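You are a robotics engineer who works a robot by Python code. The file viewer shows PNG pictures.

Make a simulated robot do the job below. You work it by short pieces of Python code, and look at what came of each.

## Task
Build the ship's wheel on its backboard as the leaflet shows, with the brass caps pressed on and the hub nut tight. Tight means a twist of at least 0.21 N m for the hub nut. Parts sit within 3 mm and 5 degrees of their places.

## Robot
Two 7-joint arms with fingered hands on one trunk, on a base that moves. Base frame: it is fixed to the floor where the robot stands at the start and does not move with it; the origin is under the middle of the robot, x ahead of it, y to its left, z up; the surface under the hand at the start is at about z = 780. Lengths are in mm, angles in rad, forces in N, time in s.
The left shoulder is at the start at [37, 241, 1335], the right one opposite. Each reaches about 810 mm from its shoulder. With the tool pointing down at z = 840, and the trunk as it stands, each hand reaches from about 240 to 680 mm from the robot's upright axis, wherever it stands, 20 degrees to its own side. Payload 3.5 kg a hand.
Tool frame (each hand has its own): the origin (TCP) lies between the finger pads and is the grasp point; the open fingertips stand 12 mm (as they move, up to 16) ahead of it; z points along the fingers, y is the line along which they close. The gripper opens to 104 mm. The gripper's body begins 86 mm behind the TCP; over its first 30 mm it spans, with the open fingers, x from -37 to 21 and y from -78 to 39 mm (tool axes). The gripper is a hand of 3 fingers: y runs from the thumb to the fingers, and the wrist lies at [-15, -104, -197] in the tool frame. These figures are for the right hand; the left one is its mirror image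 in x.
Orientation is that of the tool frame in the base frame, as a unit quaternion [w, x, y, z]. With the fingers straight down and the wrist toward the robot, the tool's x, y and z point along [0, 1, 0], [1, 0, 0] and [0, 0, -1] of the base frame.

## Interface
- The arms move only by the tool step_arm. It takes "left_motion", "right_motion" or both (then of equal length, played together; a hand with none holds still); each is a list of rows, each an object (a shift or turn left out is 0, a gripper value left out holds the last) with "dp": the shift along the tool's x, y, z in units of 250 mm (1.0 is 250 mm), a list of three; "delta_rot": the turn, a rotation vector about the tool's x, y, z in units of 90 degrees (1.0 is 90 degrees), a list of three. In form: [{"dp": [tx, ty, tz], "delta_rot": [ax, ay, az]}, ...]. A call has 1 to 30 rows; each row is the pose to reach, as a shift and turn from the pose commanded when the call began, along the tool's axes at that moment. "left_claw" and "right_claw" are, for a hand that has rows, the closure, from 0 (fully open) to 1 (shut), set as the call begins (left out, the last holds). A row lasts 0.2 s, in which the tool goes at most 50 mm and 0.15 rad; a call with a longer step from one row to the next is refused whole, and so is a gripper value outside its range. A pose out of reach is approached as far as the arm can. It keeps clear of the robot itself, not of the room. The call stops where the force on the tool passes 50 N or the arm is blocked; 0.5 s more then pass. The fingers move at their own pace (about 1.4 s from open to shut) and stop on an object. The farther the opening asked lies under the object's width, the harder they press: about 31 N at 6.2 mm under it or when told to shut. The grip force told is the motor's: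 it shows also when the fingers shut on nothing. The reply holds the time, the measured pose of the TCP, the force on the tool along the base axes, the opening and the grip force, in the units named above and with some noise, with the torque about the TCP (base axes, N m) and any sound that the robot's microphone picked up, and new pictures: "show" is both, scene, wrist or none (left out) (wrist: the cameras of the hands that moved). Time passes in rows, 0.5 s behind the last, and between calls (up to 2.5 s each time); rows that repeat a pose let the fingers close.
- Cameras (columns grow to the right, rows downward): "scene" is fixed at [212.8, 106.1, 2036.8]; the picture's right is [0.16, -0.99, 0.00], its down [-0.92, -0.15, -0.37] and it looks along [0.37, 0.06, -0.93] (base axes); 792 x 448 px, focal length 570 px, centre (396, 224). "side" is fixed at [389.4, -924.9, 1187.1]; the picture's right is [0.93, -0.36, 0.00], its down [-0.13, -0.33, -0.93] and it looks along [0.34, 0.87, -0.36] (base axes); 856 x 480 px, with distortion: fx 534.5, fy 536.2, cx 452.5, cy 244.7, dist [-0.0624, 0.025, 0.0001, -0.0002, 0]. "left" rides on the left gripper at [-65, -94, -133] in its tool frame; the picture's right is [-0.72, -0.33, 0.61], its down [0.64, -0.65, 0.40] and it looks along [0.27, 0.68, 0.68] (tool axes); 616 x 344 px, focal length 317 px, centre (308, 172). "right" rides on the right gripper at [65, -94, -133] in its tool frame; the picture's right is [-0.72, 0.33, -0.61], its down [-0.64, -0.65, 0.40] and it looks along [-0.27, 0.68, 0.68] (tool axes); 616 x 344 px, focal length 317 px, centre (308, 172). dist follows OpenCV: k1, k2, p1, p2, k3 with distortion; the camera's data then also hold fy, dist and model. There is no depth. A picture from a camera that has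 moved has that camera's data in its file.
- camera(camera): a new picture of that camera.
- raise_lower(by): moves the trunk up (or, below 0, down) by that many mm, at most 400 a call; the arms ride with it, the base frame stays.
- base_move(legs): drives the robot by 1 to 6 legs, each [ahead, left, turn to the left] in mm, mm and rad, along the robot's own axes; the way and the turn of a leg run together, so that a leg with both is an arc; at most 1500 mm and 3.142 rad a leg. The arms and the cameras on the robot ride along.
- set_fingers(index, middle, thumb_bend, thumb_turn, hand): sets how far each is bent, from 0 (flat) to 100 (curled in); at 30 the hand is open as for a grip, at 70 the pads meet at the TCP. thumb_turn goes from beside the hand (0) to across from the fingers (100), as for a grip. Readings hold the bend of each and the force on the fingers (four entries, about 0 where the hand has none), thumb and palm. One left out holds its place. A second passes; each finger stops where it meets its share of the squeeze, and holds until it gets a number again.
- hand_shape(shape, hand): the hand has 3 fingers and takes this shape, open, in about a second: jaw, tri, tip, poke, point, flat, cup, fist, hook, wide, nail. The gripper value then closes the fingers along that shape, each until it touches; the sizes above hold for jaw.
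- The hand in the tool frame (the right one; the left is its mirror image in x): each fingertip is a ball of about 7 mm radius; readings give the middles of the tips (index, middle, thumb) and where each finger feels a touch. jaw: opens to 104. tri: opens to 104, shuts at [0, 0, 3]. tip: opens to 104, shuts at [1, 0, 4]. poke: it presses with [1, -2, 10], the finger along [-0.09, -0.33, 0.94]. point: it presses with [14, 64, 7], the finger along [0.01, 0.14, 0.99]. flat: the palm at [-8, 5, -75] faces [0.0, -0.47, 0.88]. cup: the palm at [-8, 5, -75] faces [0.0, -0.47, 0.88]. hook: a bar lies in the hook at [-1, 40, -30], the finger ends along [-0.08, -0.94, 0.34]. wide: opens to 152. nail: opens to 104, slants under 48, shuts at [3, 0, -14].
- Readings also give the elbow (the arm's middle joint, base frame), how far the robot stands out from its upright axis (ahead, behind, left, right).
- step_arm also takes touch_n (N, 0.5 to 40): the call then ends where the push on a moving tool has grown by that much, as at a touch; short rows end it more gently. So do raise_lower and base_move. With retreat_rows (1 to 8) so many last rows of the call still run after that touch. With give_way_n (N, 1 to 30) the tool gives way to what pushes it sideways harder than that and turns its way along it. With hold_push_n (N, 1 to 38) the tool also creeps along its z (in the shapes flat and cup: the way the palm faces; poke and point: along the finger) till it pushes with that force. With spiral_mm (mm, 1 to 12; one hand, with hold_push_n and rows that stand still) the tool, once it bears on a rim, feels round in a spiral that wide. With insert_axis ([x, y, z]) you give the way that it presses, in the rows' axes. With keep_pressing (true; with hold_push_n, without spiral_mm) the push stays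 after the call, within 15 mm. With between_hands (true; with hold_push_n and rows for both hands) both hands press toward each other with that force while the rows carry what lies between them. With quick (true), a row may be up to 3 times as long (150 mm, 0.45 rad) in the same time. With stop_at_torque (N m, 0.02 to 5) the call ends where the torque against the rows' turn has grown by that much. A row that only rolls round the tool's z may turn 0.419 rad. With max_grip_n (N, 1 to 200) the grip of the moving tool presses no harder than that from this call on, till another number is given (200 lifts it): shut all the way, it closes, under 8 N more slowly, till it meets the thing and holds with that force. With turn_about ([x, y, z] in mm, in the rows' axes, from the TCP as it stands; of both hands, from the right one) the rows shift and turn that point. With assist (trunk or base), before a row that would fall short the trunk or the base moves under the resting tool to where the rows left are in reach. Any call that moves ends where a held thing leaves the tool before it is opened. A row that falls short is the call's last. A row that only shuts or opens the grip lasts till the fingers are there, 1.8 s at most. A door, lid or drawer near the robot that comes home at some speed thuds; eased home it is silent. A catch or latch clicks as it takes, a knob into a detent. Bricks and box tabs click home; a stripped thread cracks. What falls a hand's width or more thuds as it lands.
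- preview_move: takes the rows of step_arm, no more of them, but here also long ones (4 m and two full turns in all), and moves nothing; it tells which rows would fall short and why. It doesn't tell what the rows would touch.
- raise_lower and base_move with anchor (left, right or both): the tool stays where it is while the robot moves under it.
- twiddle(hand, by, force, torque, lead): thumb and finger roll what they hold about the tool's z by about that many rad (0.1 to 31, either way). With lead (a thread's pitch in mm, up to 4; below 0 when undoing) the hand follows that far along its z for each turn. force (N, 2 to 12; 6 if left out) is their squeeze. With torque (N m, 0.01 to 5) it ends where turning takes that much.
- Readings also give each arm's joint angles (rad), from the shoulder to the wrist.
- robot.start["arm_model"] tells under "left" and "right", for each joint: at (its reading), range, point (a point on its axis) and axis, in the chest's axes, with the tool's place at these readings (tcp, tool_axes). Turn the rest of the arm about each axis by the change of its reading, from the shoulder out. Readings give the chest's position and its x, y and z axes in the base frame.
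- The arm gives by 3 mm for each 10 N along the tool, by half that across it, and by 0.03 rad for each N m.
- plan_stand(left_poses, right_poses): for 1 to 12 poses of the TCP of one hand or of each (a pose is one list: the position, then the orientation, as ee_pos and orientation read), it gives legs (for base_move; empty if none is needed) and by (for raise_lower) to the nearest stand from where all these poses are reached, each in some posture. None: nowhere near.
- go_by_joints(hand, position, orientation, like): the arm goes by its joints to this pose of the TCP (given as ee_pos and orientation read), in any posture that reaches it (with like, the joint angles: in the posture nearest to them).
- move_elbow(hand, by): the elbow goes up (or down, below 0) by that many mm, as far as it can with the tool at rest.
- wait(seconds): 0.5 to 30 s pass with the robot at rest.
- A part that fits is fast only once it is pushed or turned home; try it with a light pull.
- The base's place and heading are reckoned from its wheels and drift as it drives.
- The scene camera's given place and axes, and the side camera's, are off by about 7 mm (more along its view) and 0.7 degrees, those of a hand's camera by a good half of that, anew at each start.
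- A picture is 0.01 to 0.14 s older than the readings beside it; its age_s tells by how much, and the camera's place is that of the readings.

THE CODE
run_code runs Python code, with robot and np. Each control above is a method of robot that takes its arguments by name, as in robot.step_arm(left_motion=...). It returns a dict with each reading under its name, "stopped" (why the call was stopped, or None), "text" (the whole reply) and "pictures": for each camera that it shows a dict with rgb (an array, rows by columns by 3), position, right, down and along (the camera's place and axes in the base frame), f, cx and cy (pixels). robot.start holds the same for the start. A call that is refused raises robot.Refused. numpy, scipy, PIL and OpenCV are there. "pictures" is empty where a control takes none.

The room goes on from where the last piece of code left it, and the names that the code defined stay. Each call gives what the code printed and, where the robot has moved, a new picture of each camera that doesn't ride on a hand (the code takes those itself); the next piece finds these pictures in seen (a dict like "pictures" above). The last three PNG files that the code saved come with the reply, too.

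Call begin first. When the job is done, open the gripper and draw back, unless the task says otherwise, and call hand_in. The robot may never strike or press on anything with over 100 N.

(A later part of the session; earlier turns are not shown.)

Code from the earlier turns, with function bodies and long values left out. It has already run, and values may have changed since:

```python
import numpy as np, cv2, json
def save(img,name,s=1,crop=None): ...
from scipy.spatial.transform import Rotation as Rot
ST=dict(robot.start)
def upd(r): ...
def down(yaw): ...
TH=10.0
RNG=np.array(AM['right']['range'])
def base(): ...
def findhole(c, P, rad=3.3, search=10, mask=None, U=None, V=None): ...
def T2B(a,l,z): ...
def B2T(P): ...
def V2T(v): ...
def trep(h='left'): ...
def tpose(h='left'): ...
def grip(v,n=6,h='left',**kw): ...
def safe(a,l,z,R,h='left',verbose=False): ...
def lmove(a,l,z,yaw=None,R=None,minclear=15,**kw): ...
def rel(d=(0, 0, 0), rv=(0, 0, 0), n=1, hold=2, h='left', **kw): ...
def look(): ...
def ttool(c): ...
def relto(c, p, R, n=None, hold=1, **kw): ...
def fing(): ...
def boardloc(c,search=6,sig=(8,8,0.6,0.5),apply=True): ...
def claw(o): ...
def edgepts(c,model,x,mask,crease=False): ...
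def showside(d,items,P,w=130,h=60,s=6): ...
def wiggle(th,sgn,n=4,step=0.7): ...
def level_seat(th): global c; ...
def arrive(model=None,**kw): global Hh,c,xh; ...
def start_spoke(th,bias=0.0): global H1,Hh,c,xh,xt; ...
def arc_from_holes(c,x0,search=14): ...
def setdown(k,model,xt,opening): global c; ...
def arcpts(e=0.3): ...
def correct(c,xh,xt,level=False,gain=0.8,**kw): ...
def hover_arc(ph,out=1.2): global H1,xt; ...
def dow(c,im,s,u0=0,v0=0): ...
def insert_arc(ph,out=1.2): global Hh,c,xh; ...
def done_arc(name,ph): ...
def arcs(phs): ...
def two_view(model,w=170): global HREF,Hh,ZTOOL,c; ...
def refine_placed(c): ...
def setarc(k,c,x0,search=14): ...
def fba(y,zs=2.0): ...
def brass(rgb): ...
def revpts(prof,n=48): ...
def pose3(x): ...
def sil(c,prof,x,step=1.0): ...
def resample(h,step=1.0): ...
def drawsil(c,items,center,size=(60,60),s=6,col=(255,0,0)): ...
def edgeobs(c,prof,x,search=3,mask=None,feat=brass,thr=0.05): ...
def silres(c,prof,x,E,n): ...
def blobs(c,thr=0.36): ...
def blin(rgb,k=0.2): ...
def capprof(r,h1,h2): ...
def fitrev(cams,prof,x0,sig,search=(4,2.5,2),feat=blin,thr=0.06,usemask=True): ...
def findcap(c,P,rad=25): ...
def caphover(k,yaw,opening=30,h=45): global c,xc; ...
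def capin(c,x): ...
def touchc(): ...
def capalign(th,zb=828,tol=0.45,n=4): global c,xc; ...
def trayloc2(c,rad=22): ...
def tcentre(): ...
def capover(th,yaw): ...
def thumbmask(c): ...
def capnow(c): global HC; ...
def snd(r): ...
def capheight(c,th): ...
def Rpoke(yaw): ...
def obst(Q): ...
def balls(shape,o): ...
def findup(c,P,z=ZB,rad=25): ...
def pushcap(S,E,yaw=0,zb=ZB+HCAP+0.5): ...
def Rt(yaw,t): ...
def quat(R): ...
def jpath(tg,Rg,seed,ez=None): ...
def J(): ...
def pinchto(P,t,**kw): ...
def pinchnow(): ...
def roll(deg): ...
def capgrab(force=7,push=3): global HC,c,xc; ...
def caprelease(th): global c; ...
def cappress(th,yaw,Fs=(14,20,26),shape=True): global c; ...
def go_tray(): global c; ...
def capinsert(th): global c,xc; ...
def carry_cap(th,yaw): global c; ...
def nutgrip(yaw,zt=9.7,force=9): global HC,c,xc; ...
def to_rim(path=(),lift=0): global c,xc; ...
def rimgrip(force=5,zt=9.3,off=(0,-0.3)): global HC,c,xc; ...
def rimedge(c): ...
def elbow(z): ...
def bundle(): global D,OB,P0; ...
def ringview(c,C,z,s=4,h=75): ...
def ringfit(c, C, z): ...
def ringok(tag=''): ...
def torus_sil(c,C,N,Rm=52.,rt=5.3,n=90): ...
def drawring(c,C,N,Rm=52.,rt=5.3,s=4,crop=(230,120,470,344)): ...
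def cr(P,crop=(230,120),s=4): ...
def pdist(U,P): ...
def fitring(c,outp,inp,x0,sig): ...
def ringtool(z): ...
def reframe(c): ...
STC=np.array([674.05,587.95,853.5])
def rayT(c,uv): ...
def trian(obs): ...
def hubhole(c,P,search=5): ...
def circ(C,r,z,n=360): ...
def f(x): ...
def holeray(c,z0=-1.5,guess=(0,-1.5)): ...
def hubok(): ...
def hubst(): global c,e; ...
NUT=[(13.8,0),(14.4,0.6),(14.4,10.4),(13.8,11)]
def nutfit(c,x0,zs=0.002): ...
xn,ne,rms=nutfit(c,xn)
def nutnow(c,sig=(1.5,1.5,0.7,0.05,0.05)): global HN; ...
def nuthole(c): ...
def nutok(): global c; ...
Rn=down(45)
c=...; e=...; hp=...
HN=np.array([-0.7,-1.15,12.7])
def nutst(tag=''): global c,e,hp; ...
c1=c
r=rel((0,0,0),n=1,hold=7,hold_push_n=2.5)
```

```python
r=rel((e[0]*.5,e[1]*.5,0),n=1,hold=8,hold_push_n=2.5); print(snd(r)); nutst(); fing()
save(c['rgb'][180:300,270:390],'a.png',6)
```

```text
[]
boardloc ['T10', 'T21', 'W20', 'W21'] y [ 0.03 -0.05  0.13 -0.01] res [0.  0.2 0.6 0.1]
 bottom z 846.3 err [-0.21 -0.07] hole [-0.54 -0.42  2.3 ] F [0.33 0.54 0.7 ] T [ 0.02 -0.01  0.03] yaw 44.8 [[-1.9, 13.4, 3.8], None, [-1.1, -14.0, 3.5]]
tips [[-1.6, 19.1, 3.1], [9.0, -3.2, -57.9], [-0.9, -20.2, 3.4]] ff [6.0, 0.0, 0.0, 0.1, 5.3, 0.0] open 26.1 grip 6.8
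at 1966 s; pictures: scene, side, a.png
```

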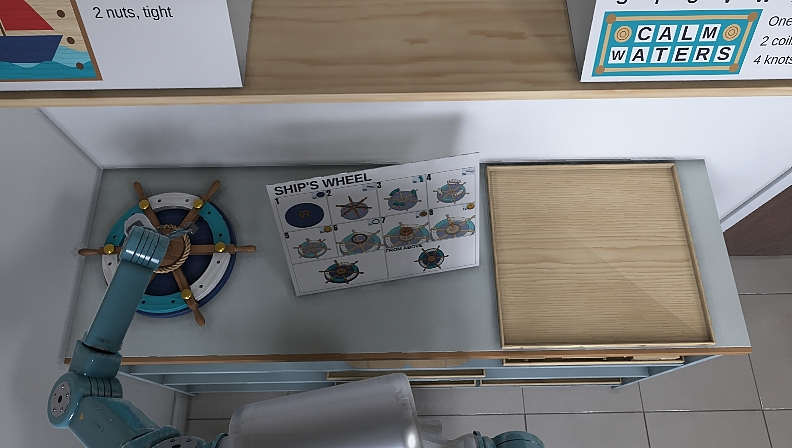

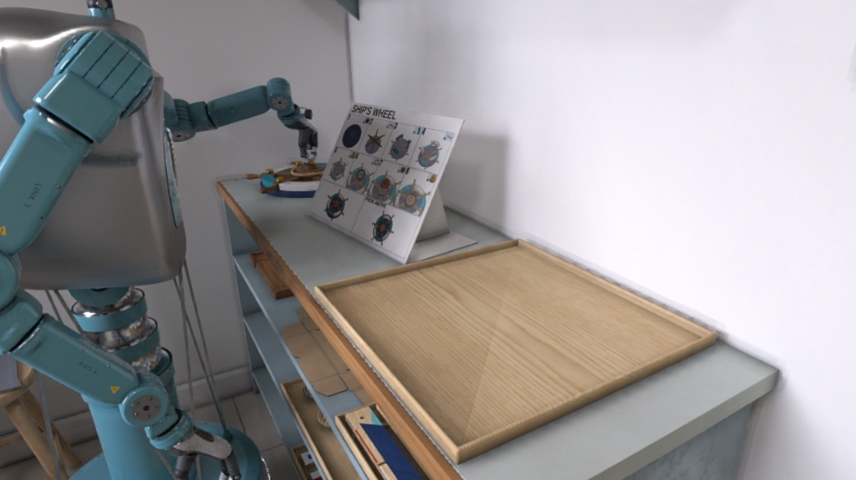

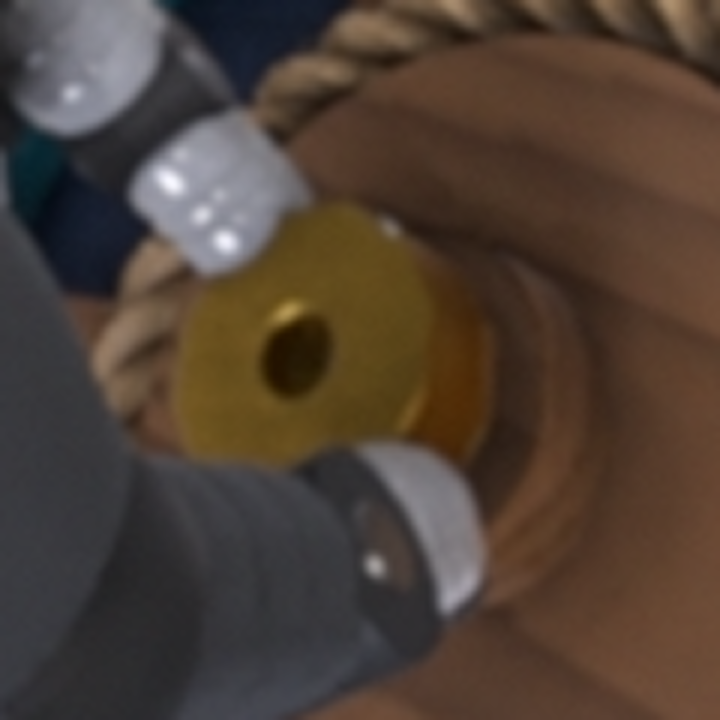

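```python
def turnz(deg,step=6,hold=1,about=None,dz=0,**kw):
    n=int(np.ceil(abs(deg)/step))
    rows=[{'dp':[0,0,dz*i/n/250],'delta_rot':[0,0,deg*i/n/90]} for i in range(1,n+1)];rows+=[rows[-1]]*hold
    ab=[float(HN[0]),float(HN[1]),0.] if about is None else about
    return upd(robot.step_arm(left_motion=rows,turn_about=ab,**kw))
ims=[]
for k in range(3):
    r=turnz(30,5,hold_push_n=2,stop_at_torque=0.15); print(r['stopped'],snd(r)); nutst(); ims.append(c['rgb'][180:300,270:390])
    if r['stopped']: break
    rel((e[0]*.6,e[1]*.6,0),hold=0) if np.linalg.norm(e[:2])>1 else None
save(np.hstack(ims),'a.png',4); print(J())
```

```text
None []
boardloc ['T10', 'T11', 'W20', 'W21'] y [ 0.35  0.25  0.24 -0.11] res [0.1 0.  0.2 0.2]
 bottom z 846.6 err [0.15 0.66] hole [-0.22 -0.39  2.3 ] F [ 0.02  0.51 -0.6 ] T [-0.03  0.02  0.  ] yaw 14.8 [[-0.4, 13.3, 3.6], None, [0.9, -13.6, 3.2]]
None []
boardloc ['T10', 'T11', 'W30', 'W21'] y [ 0.69  0.72 -0.24 -0.21] res [0.1 0.3 0.2 0.1]
 bottom z 846.1 err [0.7  0.38] hole [ 0.05 -0.4   2.3 ] F [0.12 2.74 2.8 ] T [-0.01 -0.01  0.02] yaw -15.2 [[-0.8, 14.3, 3.7], None, [0.2, -14.2, 3.7]]
None []
boardloc ['T10', 'T11', 'W30', 'W31'] y [-0.27 -0.41 -0.27  0.07] res [0.  0.3 0.3 0.1]
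 bottom z 846.1 err [0.57 0.77] hole [ 0.45 -1.09  2.3 ] F [1.2  3.01 1.7 ] T [ 0.04 -0.01  0.06] yaw -45.0 [[-0.2, 13.2, 3.6], None, [0.4, -14.8, 2.8]]
[ 0.86  0.99 -0.42  1.22  1.53 -1.3  -0.89] [ 339.  627. 1029.]
None
at 1971 s; pictures: scene, side, a.png
```

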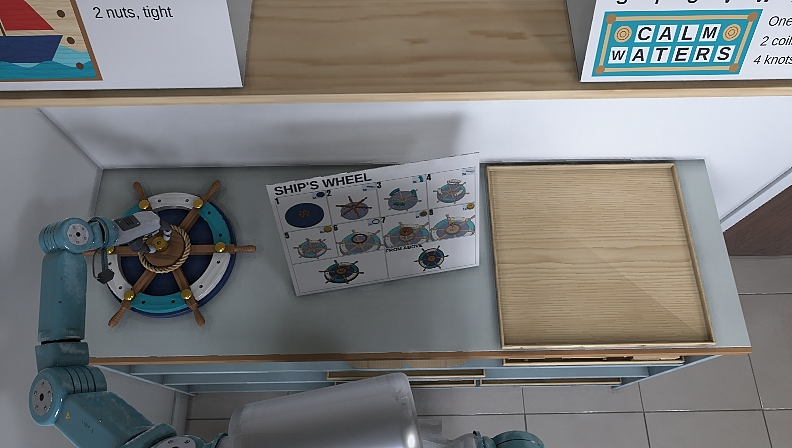

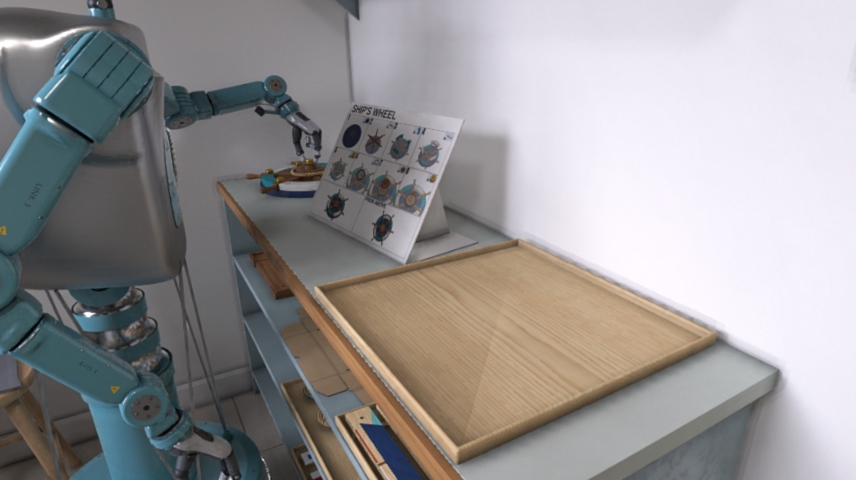

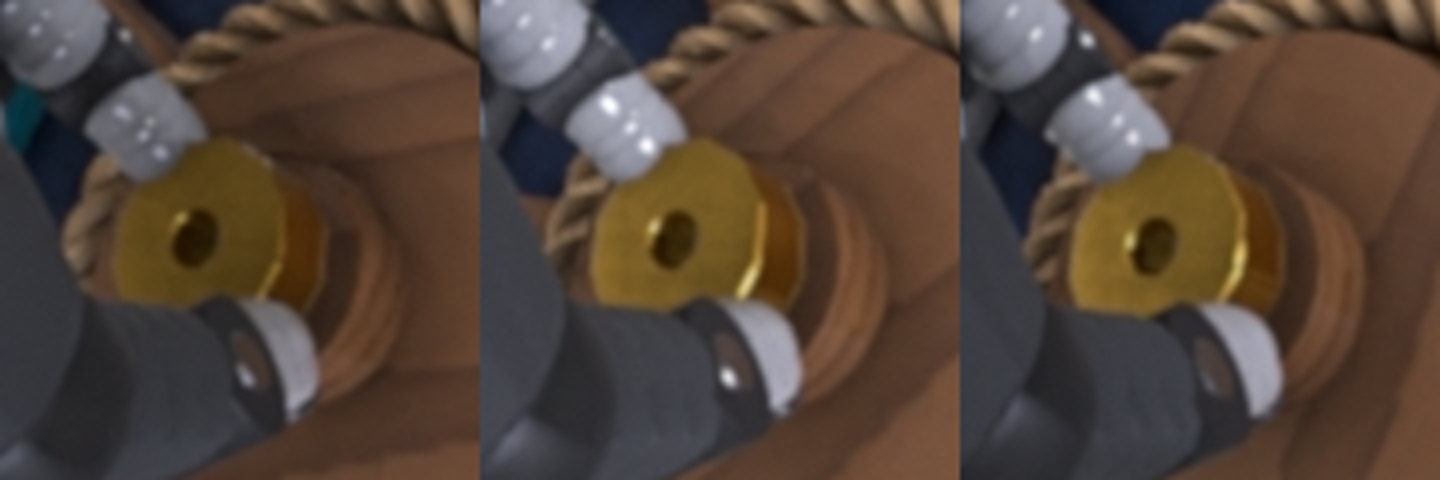

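```python
NOFF=np.array([-0.2,-0.7,0.])
def nutz(c,z0):
    c['m2']=thumbmask(c);x,ne,rms=fitrev(c,NUT,[STC[0],STC[1],z0],(0.25,0.25,3,0.002,0.002));return x,ne,rms
def reset(zb,yaw=45,opn=40):
    global c,xn
    grip(claw(opn),3)
    p,R=tpose();y0=np.degrees(np.arctan2(R[1,1],R[0,1]))
    if abs(y0-yaw)>1: turnz(y0-yaw,9,hold=1,about=NOFF.tolist(),dz=-1)
    for k in range(3):
        c=look();boardloc(c,4,apply=True);xn,ne,rms=nutz(c,zb);zb=xn[2]
        Rg=down(yaw);pg=np.r_[STC[:2],zb+12.3]-Rg@NOFF;p,R=ttool(c);e=pg-p
        ang=np.degrees(Rot.from_matrix(Rg@R.T).magnitude())
        if (np.linalg.norm(e[:2])<0.6 and abs(e[2])<0.8 and ang<1) or k==2: break
        relto(c,p+e*0.85,Rg,hold=2)
    print('  nut bottom %.2f'%zb,xn[:2]-STC[:2],ne,round(rms,2),'err',e)
    return zb
import io,contextlib
zb=reset(846)
save(drawsil(c,[(NUT,xn)],(320,235),(110,120),6),'a.png')
```

```text
boardloc ['T10', 'T21', 'W20', 'W21'] y [ 0.47 -0.85  0.52  0.27] res [0.1 0.2 0.6 0.1]
  nut bottom 846.70 [0.26 0.07] 118 0.44 err [-0.26 -0.38 -0.59]
at 1976 s; pictures: scene, side, a.png
```

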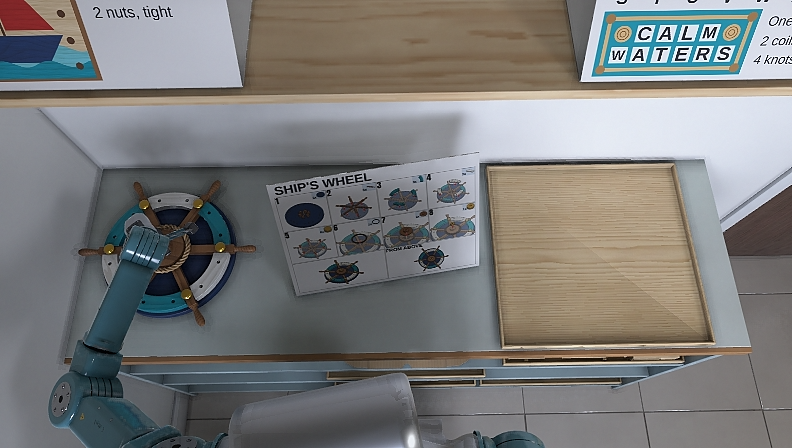

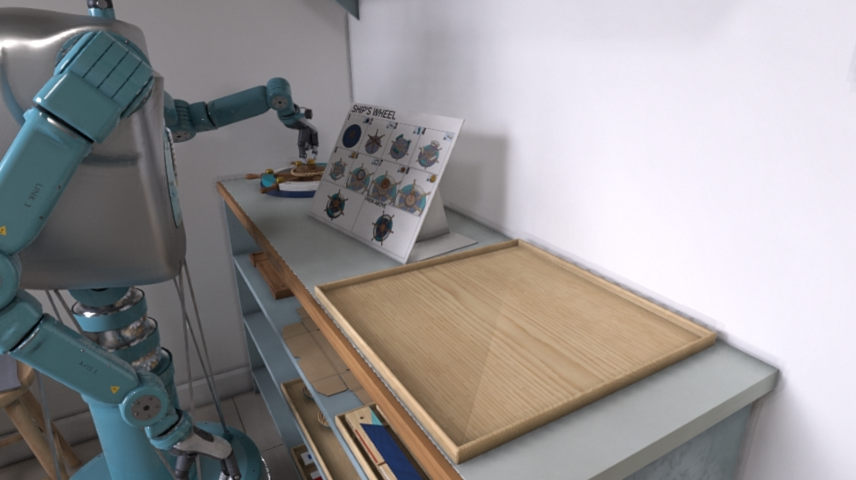

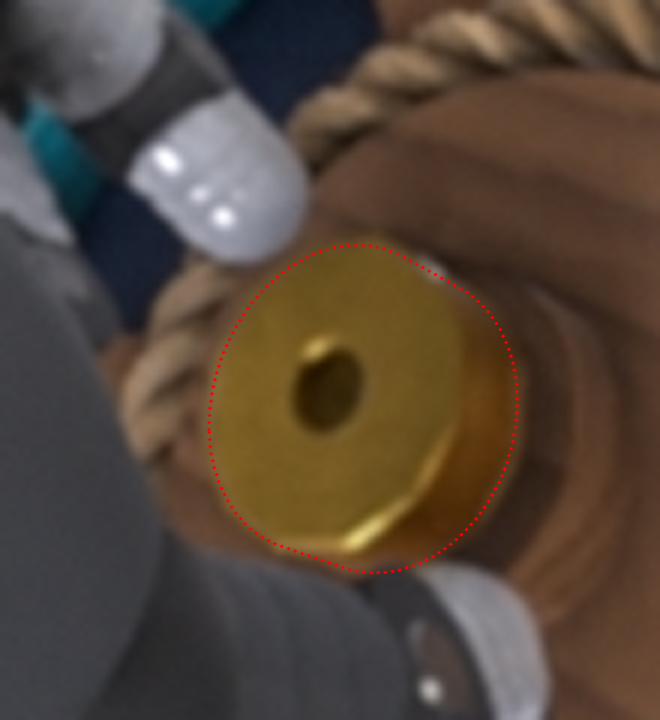

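```python
def quiet(f,*a,**k):
    with contextlib.redirect_stdout(io.StringIO()) as s: r=f(*a,**k)
    return r
def reset(zb,yaw=45,opn=40,tol=0.6):
    global c,xn
    grip(claw(opn),3)
    p,R=tpose();y0=np.degrees(np.arctan2(R[1,1],R[0,1]))
    if abs(y0-yaw)>1: turnz(y0-yaw,9,hold=1,about=NOFF.tolist(),dz=-0.5)
    for k in range(3):
        c=look();y=quiet(boardloc,c,4);xn,ne,rms=nutz(c,zb);zb=xn[2]
        Rg=down(yaw);pg=np.r_[STC[:2],max(zb+10.8,854.5)]-Rg@NOFF;p,R=ttool(c);e=pg-p
        ang=np.degrees(Rot.from_matrix(Rg@R.T).magnitude())
        if (np.linalg.norm(e[:2])<tol and abs(e[2])<0.8 and ang<1) or k==2: break
        relto(c,p+e*0.85,Rg,hold=2)
    print('  nut bottom %.2f'%zb,xn[:2]-STC[:2],ne,round(rms,2),'err',e,'TH %.2f'%TH)
    return zb
def stroke(deg=90,force=7,push=2,tq=0.12,step=6):
    global c
    grip(1.0,5,max_grip_n=force); o=ST['left_opening']
    p,R=tpose();ff=R.T@np.array([0.5,0.6,0]);n=int(np.ceil(deg/step))
    rows=[{'dp':(ff*i/n/250).tolist(),'delta_rot':[0,0,deg*i/n/90]} for i in range(1,n+1)];rows+=[rows[-1]]*2
    r=upd(robot.step_arm(left_motion=rows,turn_about=NOFF.tolist(),hold_push_n=push,stop_at_torque=tq))
    p,R=tpose();print('stroke: open',o,ST['left_opening'],'yaw %.1f'%np.degrees(np.arctan2(R[1,1],R[0,1])),'z %.1f'%p[2],'F',V2T(ST['left_wrist_force']),'T',V2T(ST['left_torque']),r['stopped'],snd(r))
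    return r
ims=[]
zb=reset(zb)
for k in range(4):
    r=stroke()
    if r['stopped']: break
    zb=reset(zb); ims.append(drawsil(c,[(NUT,xn)],(320,235),(90,100),4))
if ims: save(np.hstack(ims),'a.png')
```

```text
nut bottom 846.33 [ 0.6 -0. ] 140 0.48 err [0.24 0.18 0.24] TH 13.18
stroke: open 25.8 25.1 yaw -45.1 z 856.2 F [-0.06  2.38  2.5 ] T [ 0.01 -0.04  0.05] None []
  nut bottom 845.98 [0.54 0.36] 150 0.5 err [-0.01  0.2   0.41] TH 13.21
stroke: open 23.8 23.6 yaw -45.1 z 855.7 F [0.59 1.2  0.9 ] T [ 0.01 -0.02  0.05] None []
  nut bottom 846.03 [0.53 0.09] 141 0.46 err [ 0.23 -0.1   0.33] TH 13.27
stroke: open 22.5 23.2 yaw -44.7 z 854.7 F [1.64 0.43 0.6 ] T [0.02 0.01 0.02] None []
  nut bottom 845.92 [ 0.62 -0.09] 131 0.4 err [-0.23  0.23  0.3 ] TH 13.23
stroke: open 21.2 21.3 yaw -45.5 z 856.0 F [2.12 1.15 2.9 ] T [-0.01 -0.04  0.01] None []
  nut bottom 845.58 [ 0.46 -0.19] 132 0.49 err [-0.09 -0.57  0.09] TH 13.20
at 2024 s; pictures: scene, side, a.png
```

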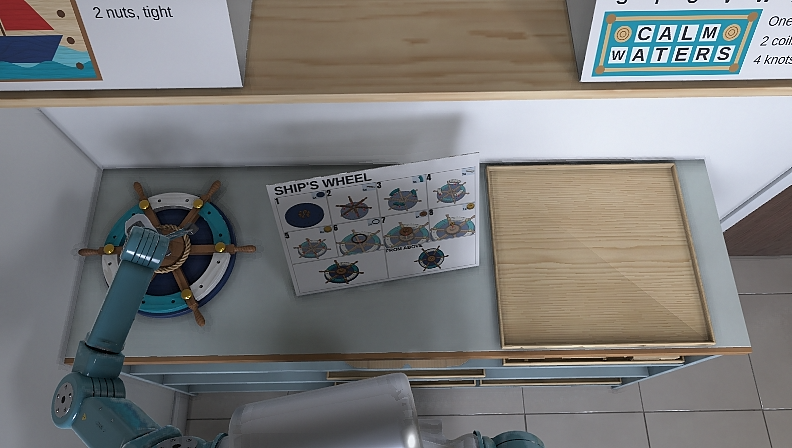

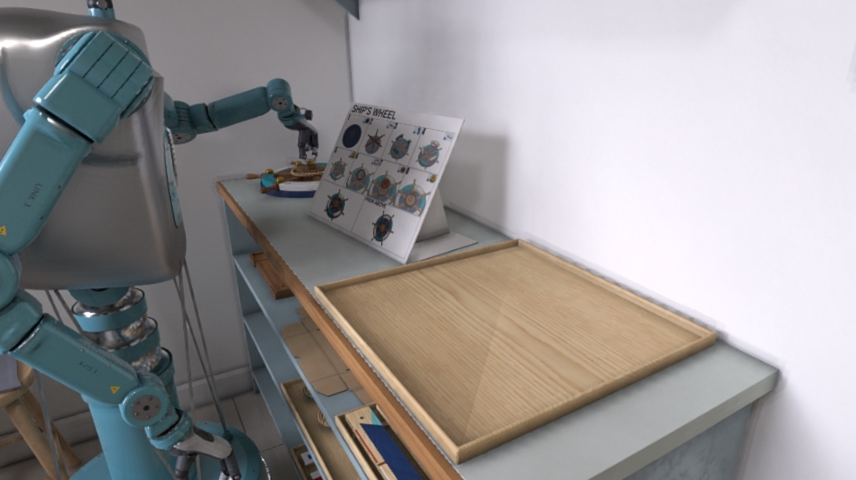

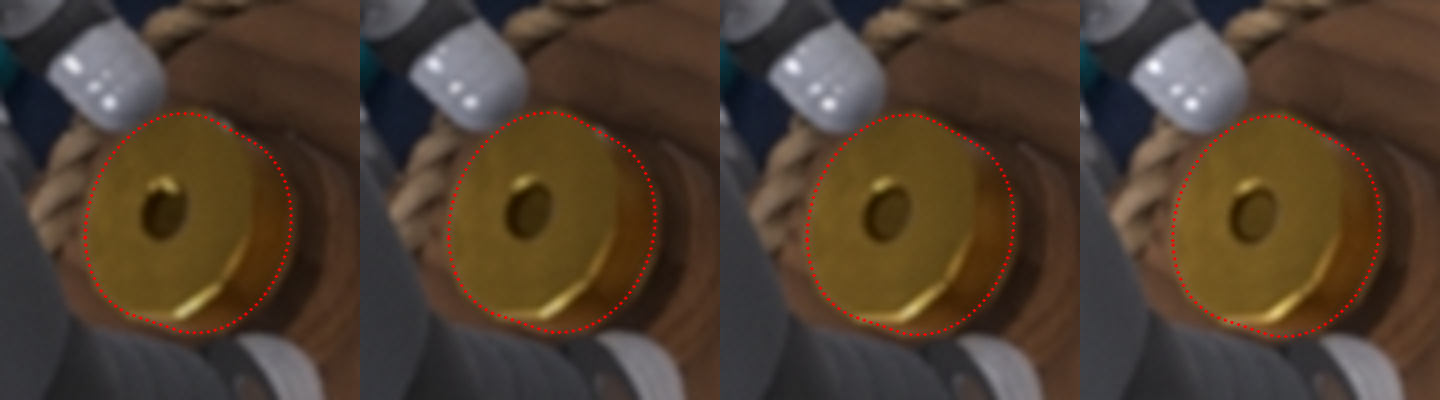

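```python
ims=[]
for k in range(7):
    r=stroke(force=9,tq=0.1)
    if r['stopped']: break
    zb=reset(zb); ims.append(drawsil(c,[(NUT,xn)],(320,235),(90,100),2))
if ims: save(np.hstack(ims),'a.png')
print(J())
```

```text
stroke: open 21.3 20.8 yaw -45.3 z 855.6 F [1.34 0.92 1.5 ] T [-0.02 -0.01  0.05] None []
  nut bottom 845.36 [ 0.46 -0.  ] 131 0.42 err [-0.05 -0.17  0.29] TH 13.32
stroke: open 19.1 19.3 yaw -45.2 z 854.9 F [ 0.92 -0.01  2.  ] T [-0.05 -0.07  0.02] None []
  nut bottom 844.64 [ 0.7  -0.23] 128 0.38 err [-0.07  0.58  0.12] TH 13.16
stroke: open 24.8 24.9 yaw -44.9 z 853.8 F [-0.19  3.13  0.9 ] T [0.02 0.03 0.03] None []
  nut bottom 844.51 [ 0.82 -0.19] 132 0.44 err [ 0.32  0.11 -0.23] TH 13.12
stroke: open 23.3 24.5 yaw -45.0 z 854.7 F [1.08 2.01 1.9 ] T [-0.    0.03  0.04] None []
  nut bottom 844.49 [ 0.51 -0.07] 137 0.45 err [-0.33 -0.35  0.63] TH 13.23
stroke: open 23.3 24.0 yaw -45.3 z 853.3 F [ 3.67 -0.55  1.2 ] T [-0.01 -0.02  0.04] None []
  nut bottom 844.21 [0.54 0.09] 145 0.5 err [ 0.5  -0.38 -0.31] TH 13.23
stroke: open 22.9 23.1 yaw -45.2 z 853.0 F [0.53 1.83 1.9 ] T [-0.    0.03  0.01] None []
  nut bottom 843.72 [ 0.63 -0.13] 147 0.43 err [ 0.3  -0.46  0.5 ] TH 13.24
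stroke: open 21.7 23.4 yaw -45.2 z 852.4 F [0.85 0.11 2.6 ] T [-0.01 -0.02  0.05] None []
  nut bottom 843.59 [0.52 0.07] 152 0.45 err [0.64 0.34 0.19] TH 13.31
[ 0.7   0.89 -0.4   1.73  0.42 -1.58  1.1 ] [331. 605. 988.]
None
at 2102 s; pictures: scene, side, a.png
```

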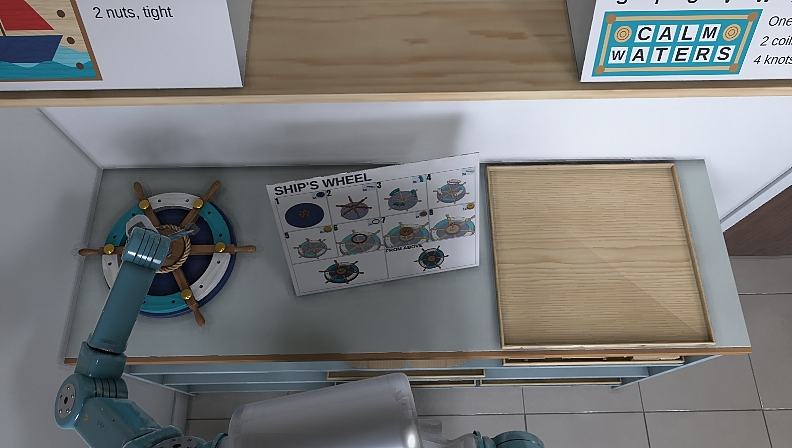

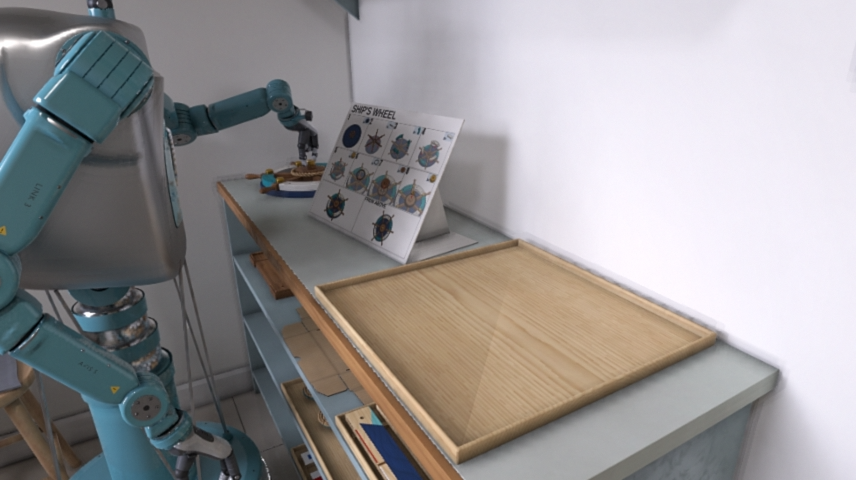

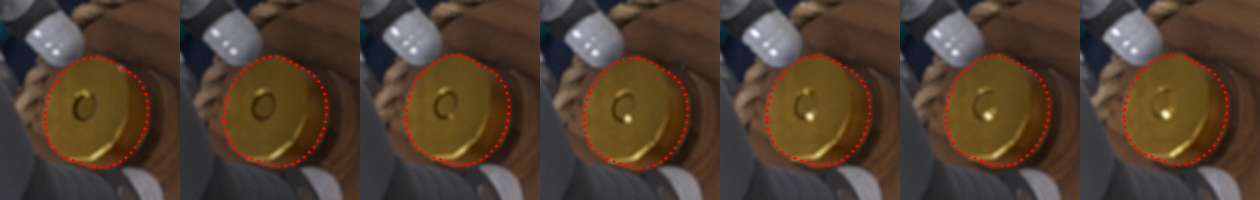

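```python
ims=[]
for k in range(6):
    r=stroke(force=10,tq=0.1,push=1.5)
    if r['stopped']: break
    zb=reset(zb); ims.append(drawsil(c,[(NUT,xn)],(320,235),(90,100),2))
c=look()
if ims: save(np.hstack(ims),'a.png')
save(c['rgb'][150:320,250:430],'b.png',5)
print(J()); print(ST['left_touch'],ST['left_finger forces'])
```

```text
stroke: open 26.8 26.3 yaw -45.2 z 853.6 F [-0.19  3.13  1.8 ] T [-0.02  0.01  0.05] None []
  nut bottom 842.99 [ 0.48 -0.13] 130 0.42 err [ 0.3  -0.24 -0.22] TH 13.17
stroke: open 24.0 23.5 yaw -45.2 z 855.2 F [-0.34  1.62  1.6 ] T [-0.01 -0.01  0.06] None []
  nut bottom 842.81 [ 0.37 -0.03] 122 0.51 err [-0.18 -0.14  0.04] TH 13.20
stroke: open 23.0 22.5 yaw -45.0 z 852.8 F [0.72 0.45 1.7 ] T [0.   0.   0.02] None []
  nut bottom 842.73 [ 0.45 -0.3 ] 128 0.46 err [-0.25  0.15  0.34] TH 13.25
stroke: open 23.8 23.7 yaw -45.3 z 852.3 F [0.75 3.62 3.  ] T [0.02 0.01 0.09] None []
  nut bottom 842.35 [ 0.65 -0.15] 120 0.46 err [0.05 0.26 0.  ] TH 13.23
stroke: open 23.9 23.3 yaw 23.8 z 852.7 F [-0.5   1.35  0.8 ] T [-0.01  0.01  0.11] stopped in row 5 (left hand): the torque grew by the amount asked; the commanded pose is now the measured one ['stopped in row 5 (left hand): the torque grew by the amount asked; the commanded pose is now the measured one']
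[ 0.62  1.   -0.35  1.74  0.63 -1.32  0.77] [ 306.  631. 1005.]
None
[[-0.5, 15.7, 3.6], None, [0.1, -14.5, 3.1]] [10.4, 0.0, 0.1, 0.0, 9.7, 0.0]
at 2152 s; pictures: scene, side, a.png, b.png
```

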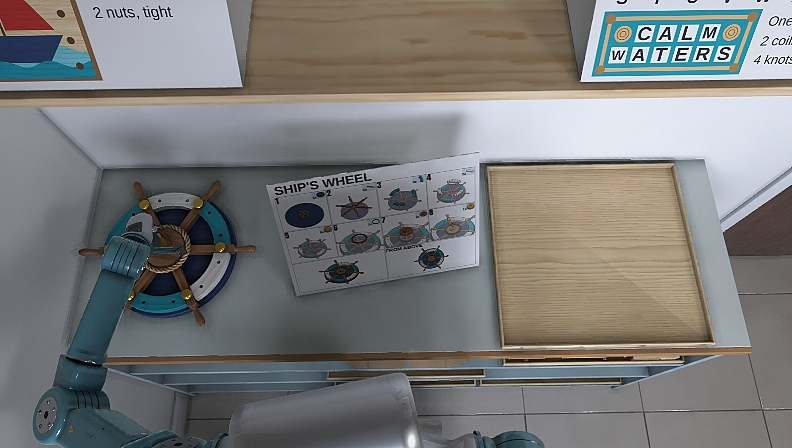

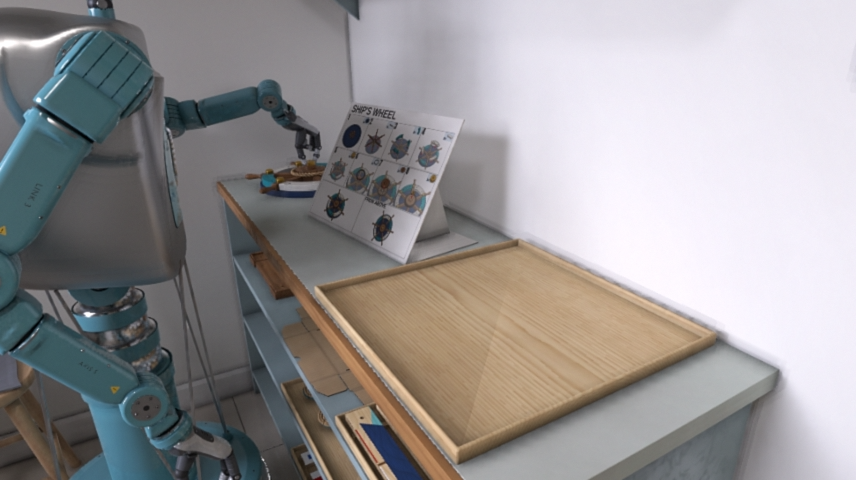

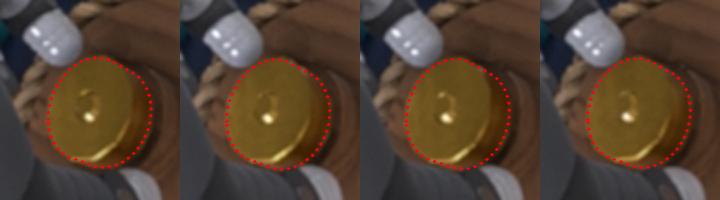

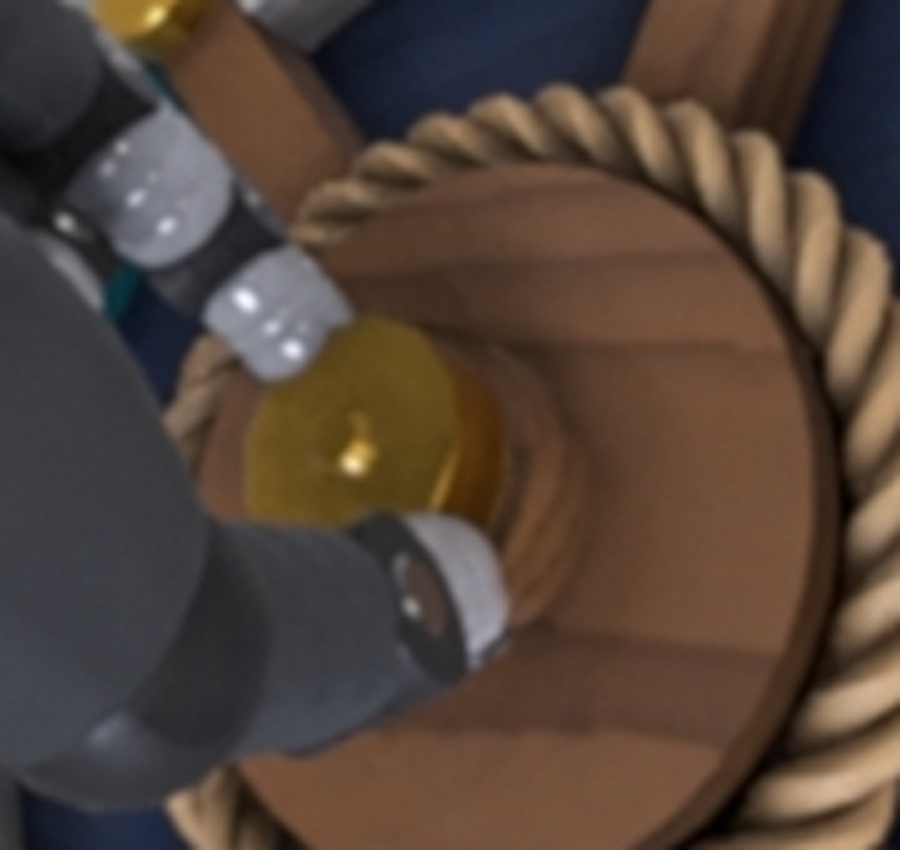

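```python
def meanT(n=6):
    T=[];F=[]
    for i in range(n):
        r=upd(robot.wait(seconds=0.5));T.append(V2T(r['left_torque']));F.append(V2T(r['left_wrist_force']))
    return np.mean(T,0),np.std(T,0)[2]/np.sqrt(n),np.mean(F,0)
def tight_rep(tag=''):
    global c
    T,s,F=meanT();c=look();y=quiet(boardloc,c,4,apply=False);p,R=ttool(c)
    print(tag,'yaw %.1f'%np.degrees(np.arctan2(R[1,1],R[0,1])),'Tz %.3f +-%.3f'%(T[2],s),'F',F,'board',y,'z %.1f'%p[2],ST['left_touch'],ST['left_finger forces'],ST['left_opening'])
    return T[2]
tight_rep('seated')
r=grip(1.0,5,max_grip_n=20); tight_rep('grip20'); ims=[c['rgb'][170:310,260:400]]
for k in range(3):
    r=turnz(4,1.4,hold=1,about=NOFF.tolist(),stop_at_torque=0.12); print(snd(r)); t=tight_rep(); ims.append(c['rgb'][170:310,260:400])
    if t>0.25: break
save(np.hstack(ims),'a.png',2.6)
```

```text
seated yaw 23.9 Tz 0.140 +-0.014 F [-0.34  0.68  0.17] board [ 0.56  0.91 -0.54 -0.22] z 853.5 [[-2.6, 14.3, 3.8], None, [1.7, -13.5, 3.0]] [10.8, 0.0, 0.0, 0.0, 10.4, 0.1] 23.8
grip20 yaw 23.9 Tz 0.127 +-0.015 F [-1.59  2.98  0.48] board [ 0.74  0.46 -0.04 -0.15] z 854.1 [[-3.5, 15.3, 4.4], None, [-0.8, -14.0, 3.2]] [18.5, 0.0, 0.0, 0.1, 18.3, 0.1] 23.2
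[]
 yaw 19.8 Tz 0.108 +-0.007 F [-3.39  5.61  0.03] board [ 0.56 -0.36 -0.08 -0.19] z 854.0 [[-4.0, 13.5, 4.2], None, [-1.6, -13.7, 2.7]] [18.5, 0.1, 0.0, 0.0, 18.7, 0.0] 23.0
[]
 yaw 15.9 Tz 0.072 +-0.018 F [-0.43  2.63 -0.08] board [ 0.63  0.73 -0.08 -0.16] z 854.0 [[-1.3, 14.8, 4.4], None, [-1.3, -14.2, 3.0]] [20.5, 0.0, 0.0, 0.1, 19.5, 0.0] 21.6
['stopped in row 4 (left hand): the torque grew by the amount asked; the commanded pose is now the measured one']
 yaw 12.5 Tz 0.187 +-0.014 F [-1.54  1.11  0.18] board [ 0.79  0.39  0.47 -0.21] z 854.5 [[-5.0, 13.7, 3.7], None, [-1.7, -13.9, 2.8]] [18.8, 0.1, 0.0, 0.0, 18.9, 0.0] 23.2
at 2172 s; pictures: scene, side, a.png
```

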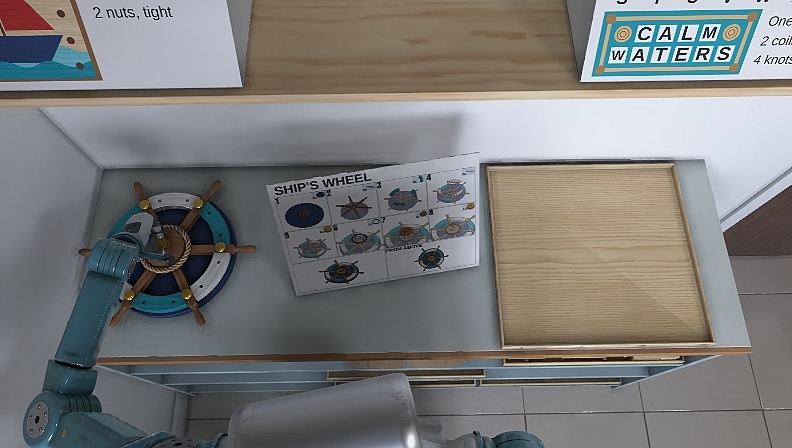

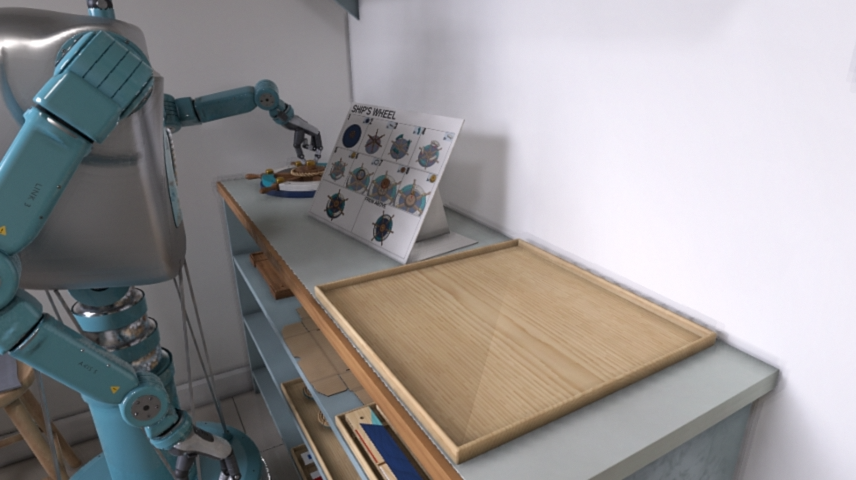

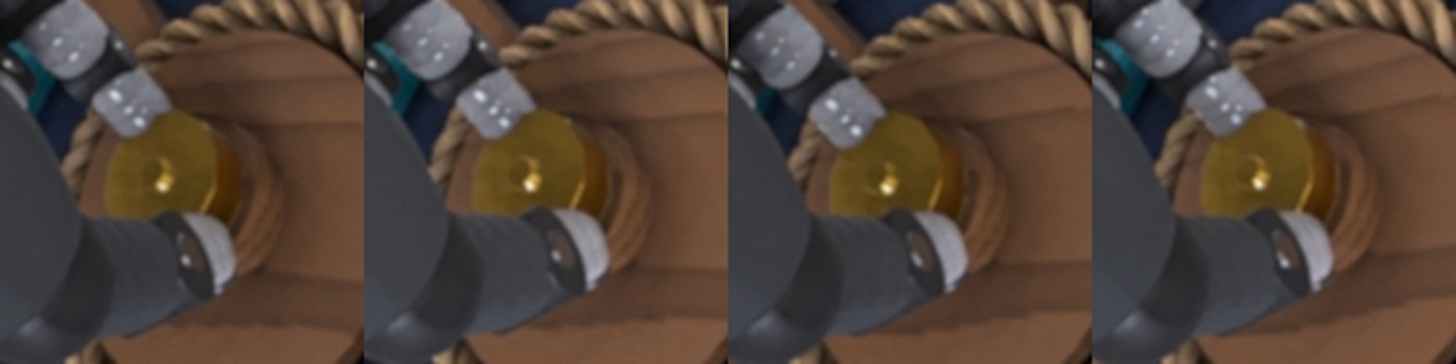

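```python
ims=[]
for k in range(4):
    F=V2T(ST['left_wrist_force'])
    r=turnz(3,1.0,hold=1,about=[-1.5,-0.5,0.],stop_at_torque=0.12); print(snd(r),'Tz now',V2T(r['left_torque'])[2]); t=tight_rep(); ims.append(c['rgb'][170:310,260:400])
    if t>0.27: break
save(np.hstack(ims),'a.png',2.6)
```

```text
[] Tz now 0.2
 yaw 9.6 Tz 0.195 +-0.003 F [-0.8   4.18  0.2 ] board [ 1.11 -0.21  0.65 -0.16] z 854.9 [[-4.5, 14.2, 4.2], None, [-3.9, -13.7, 2.9]] [20.1, 0.0, 0.0, 0.1, 19.1, 0.0] 22.8
[] Tz now 0.2
 yaw 6.9 Tz 0.223 +-0.005 F [-0.72  3.56  0.33] board [ 0.69 -0.03  0.14 -0.01] z 854.7 [[-4.9, 14.5, 4.0], None, [-2.6, -14.4, 3.3]] [21.3, 0.0, 0.1, 0.1, 20.6, 0.0] 23.2
[] Tz now 0.25
 yaw 4.0 Tz 0.270 +-0.006 F [-0.3   4.26 -0.13] board [ 2.26  0.15 -0.01 -0.06] z 854.7 [[-5.1, 14.9, 4.1], None, [-2.8, -14.6, 2.9]] [21.3, 0.0, 0.1, 0.0, 19.8, 0.1] 23.1
[] Tz now 0.31
 yaw 0.8 Tz 0.305 +-0.007 F [-0.19  2.46  0.33] board [ 1.22  0.55 -0.06 -0.19] z 854.6 [[-5.0, 13.5, 3.8], None, [-1.9, -15.3, 2.7]] [20.5, 0.1, 0.1, 0.0, 20.2, 0.0] 22.9
at 2187 s; pictures: scene, side, a.png
```

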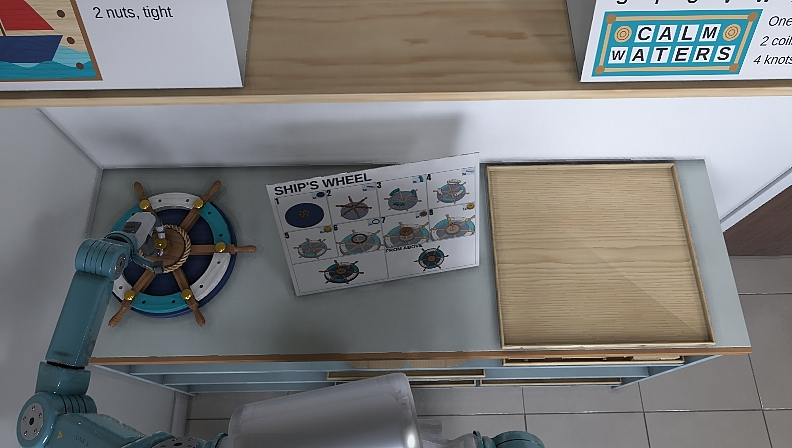

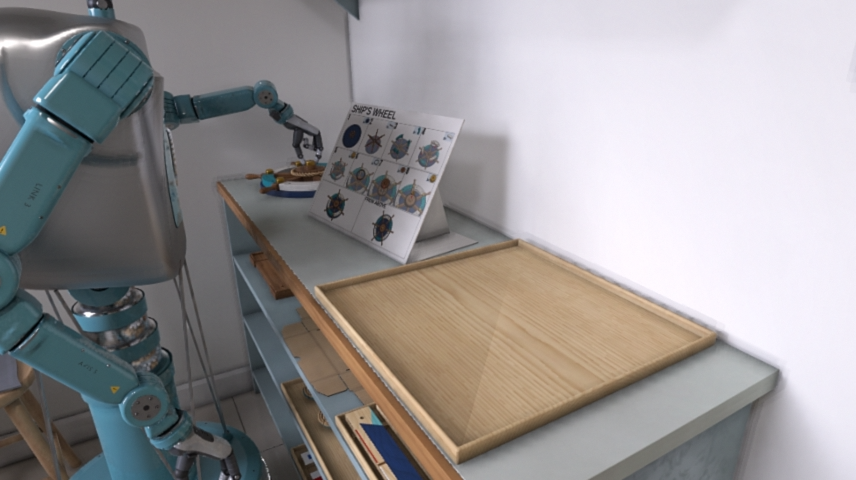

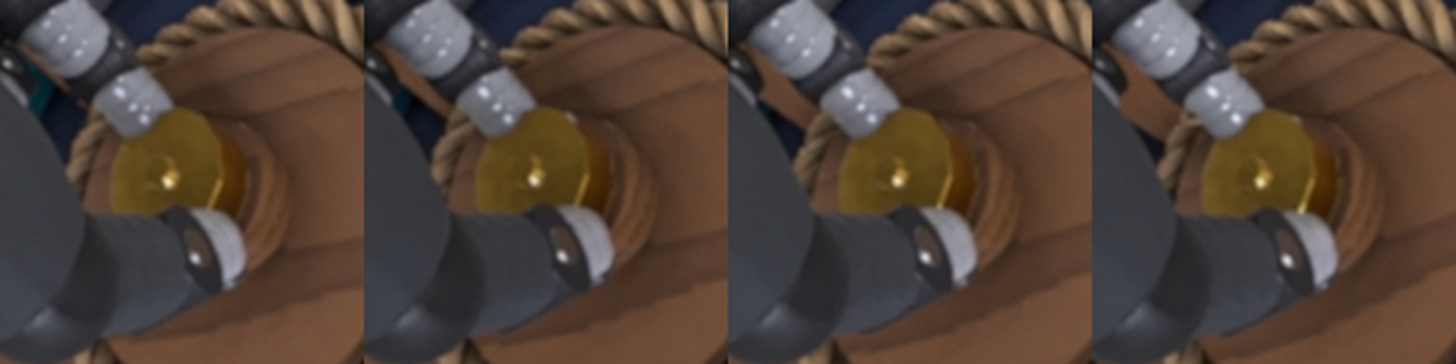

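```python
r=grip(claw(44),6); print(snd(r)); fing()
T,s,F=meanT(10); print('zero',T,s,F)
c=look(); quiet(boardloc,c,4); xn,ne,rms=nutz(c,842); print(xn,ne,rms)
save(drawsil(c,[(NUT,xn)],(320,235),(130,130),6),'a.png')
rel((0,0,18),n=4,hold=0); rel((0,0,25),n=2,hold=1); trep()
```

```text
[]
tips [[0.0, 29.3, 4.0], [8.7, -4.4, -46.6], [-0.1, -29.7, 2.9]] ff [0.0, 0.0, 0.0, 0.0, 0.1, 0.1] open 42.3 grip 0.0
zero [ 0.01  0.   -0.01] 0.006488451279003334 [ 0.04  0.21 -0.05]
[673.81 587.83 842.28   0.    -0.  ] 154 0.4641409524015156
p [674.52 589.73 896.8 ] yaw 0.3 z [-0.    0.01 -1.  ] F [-1.    0.54  1.  ] T [-0.05  0.    0.03] open 41.9 grip 0.1 elb [ 298.  647. 1034.]
at 2197 s; pictures: scene, side, a.png
```

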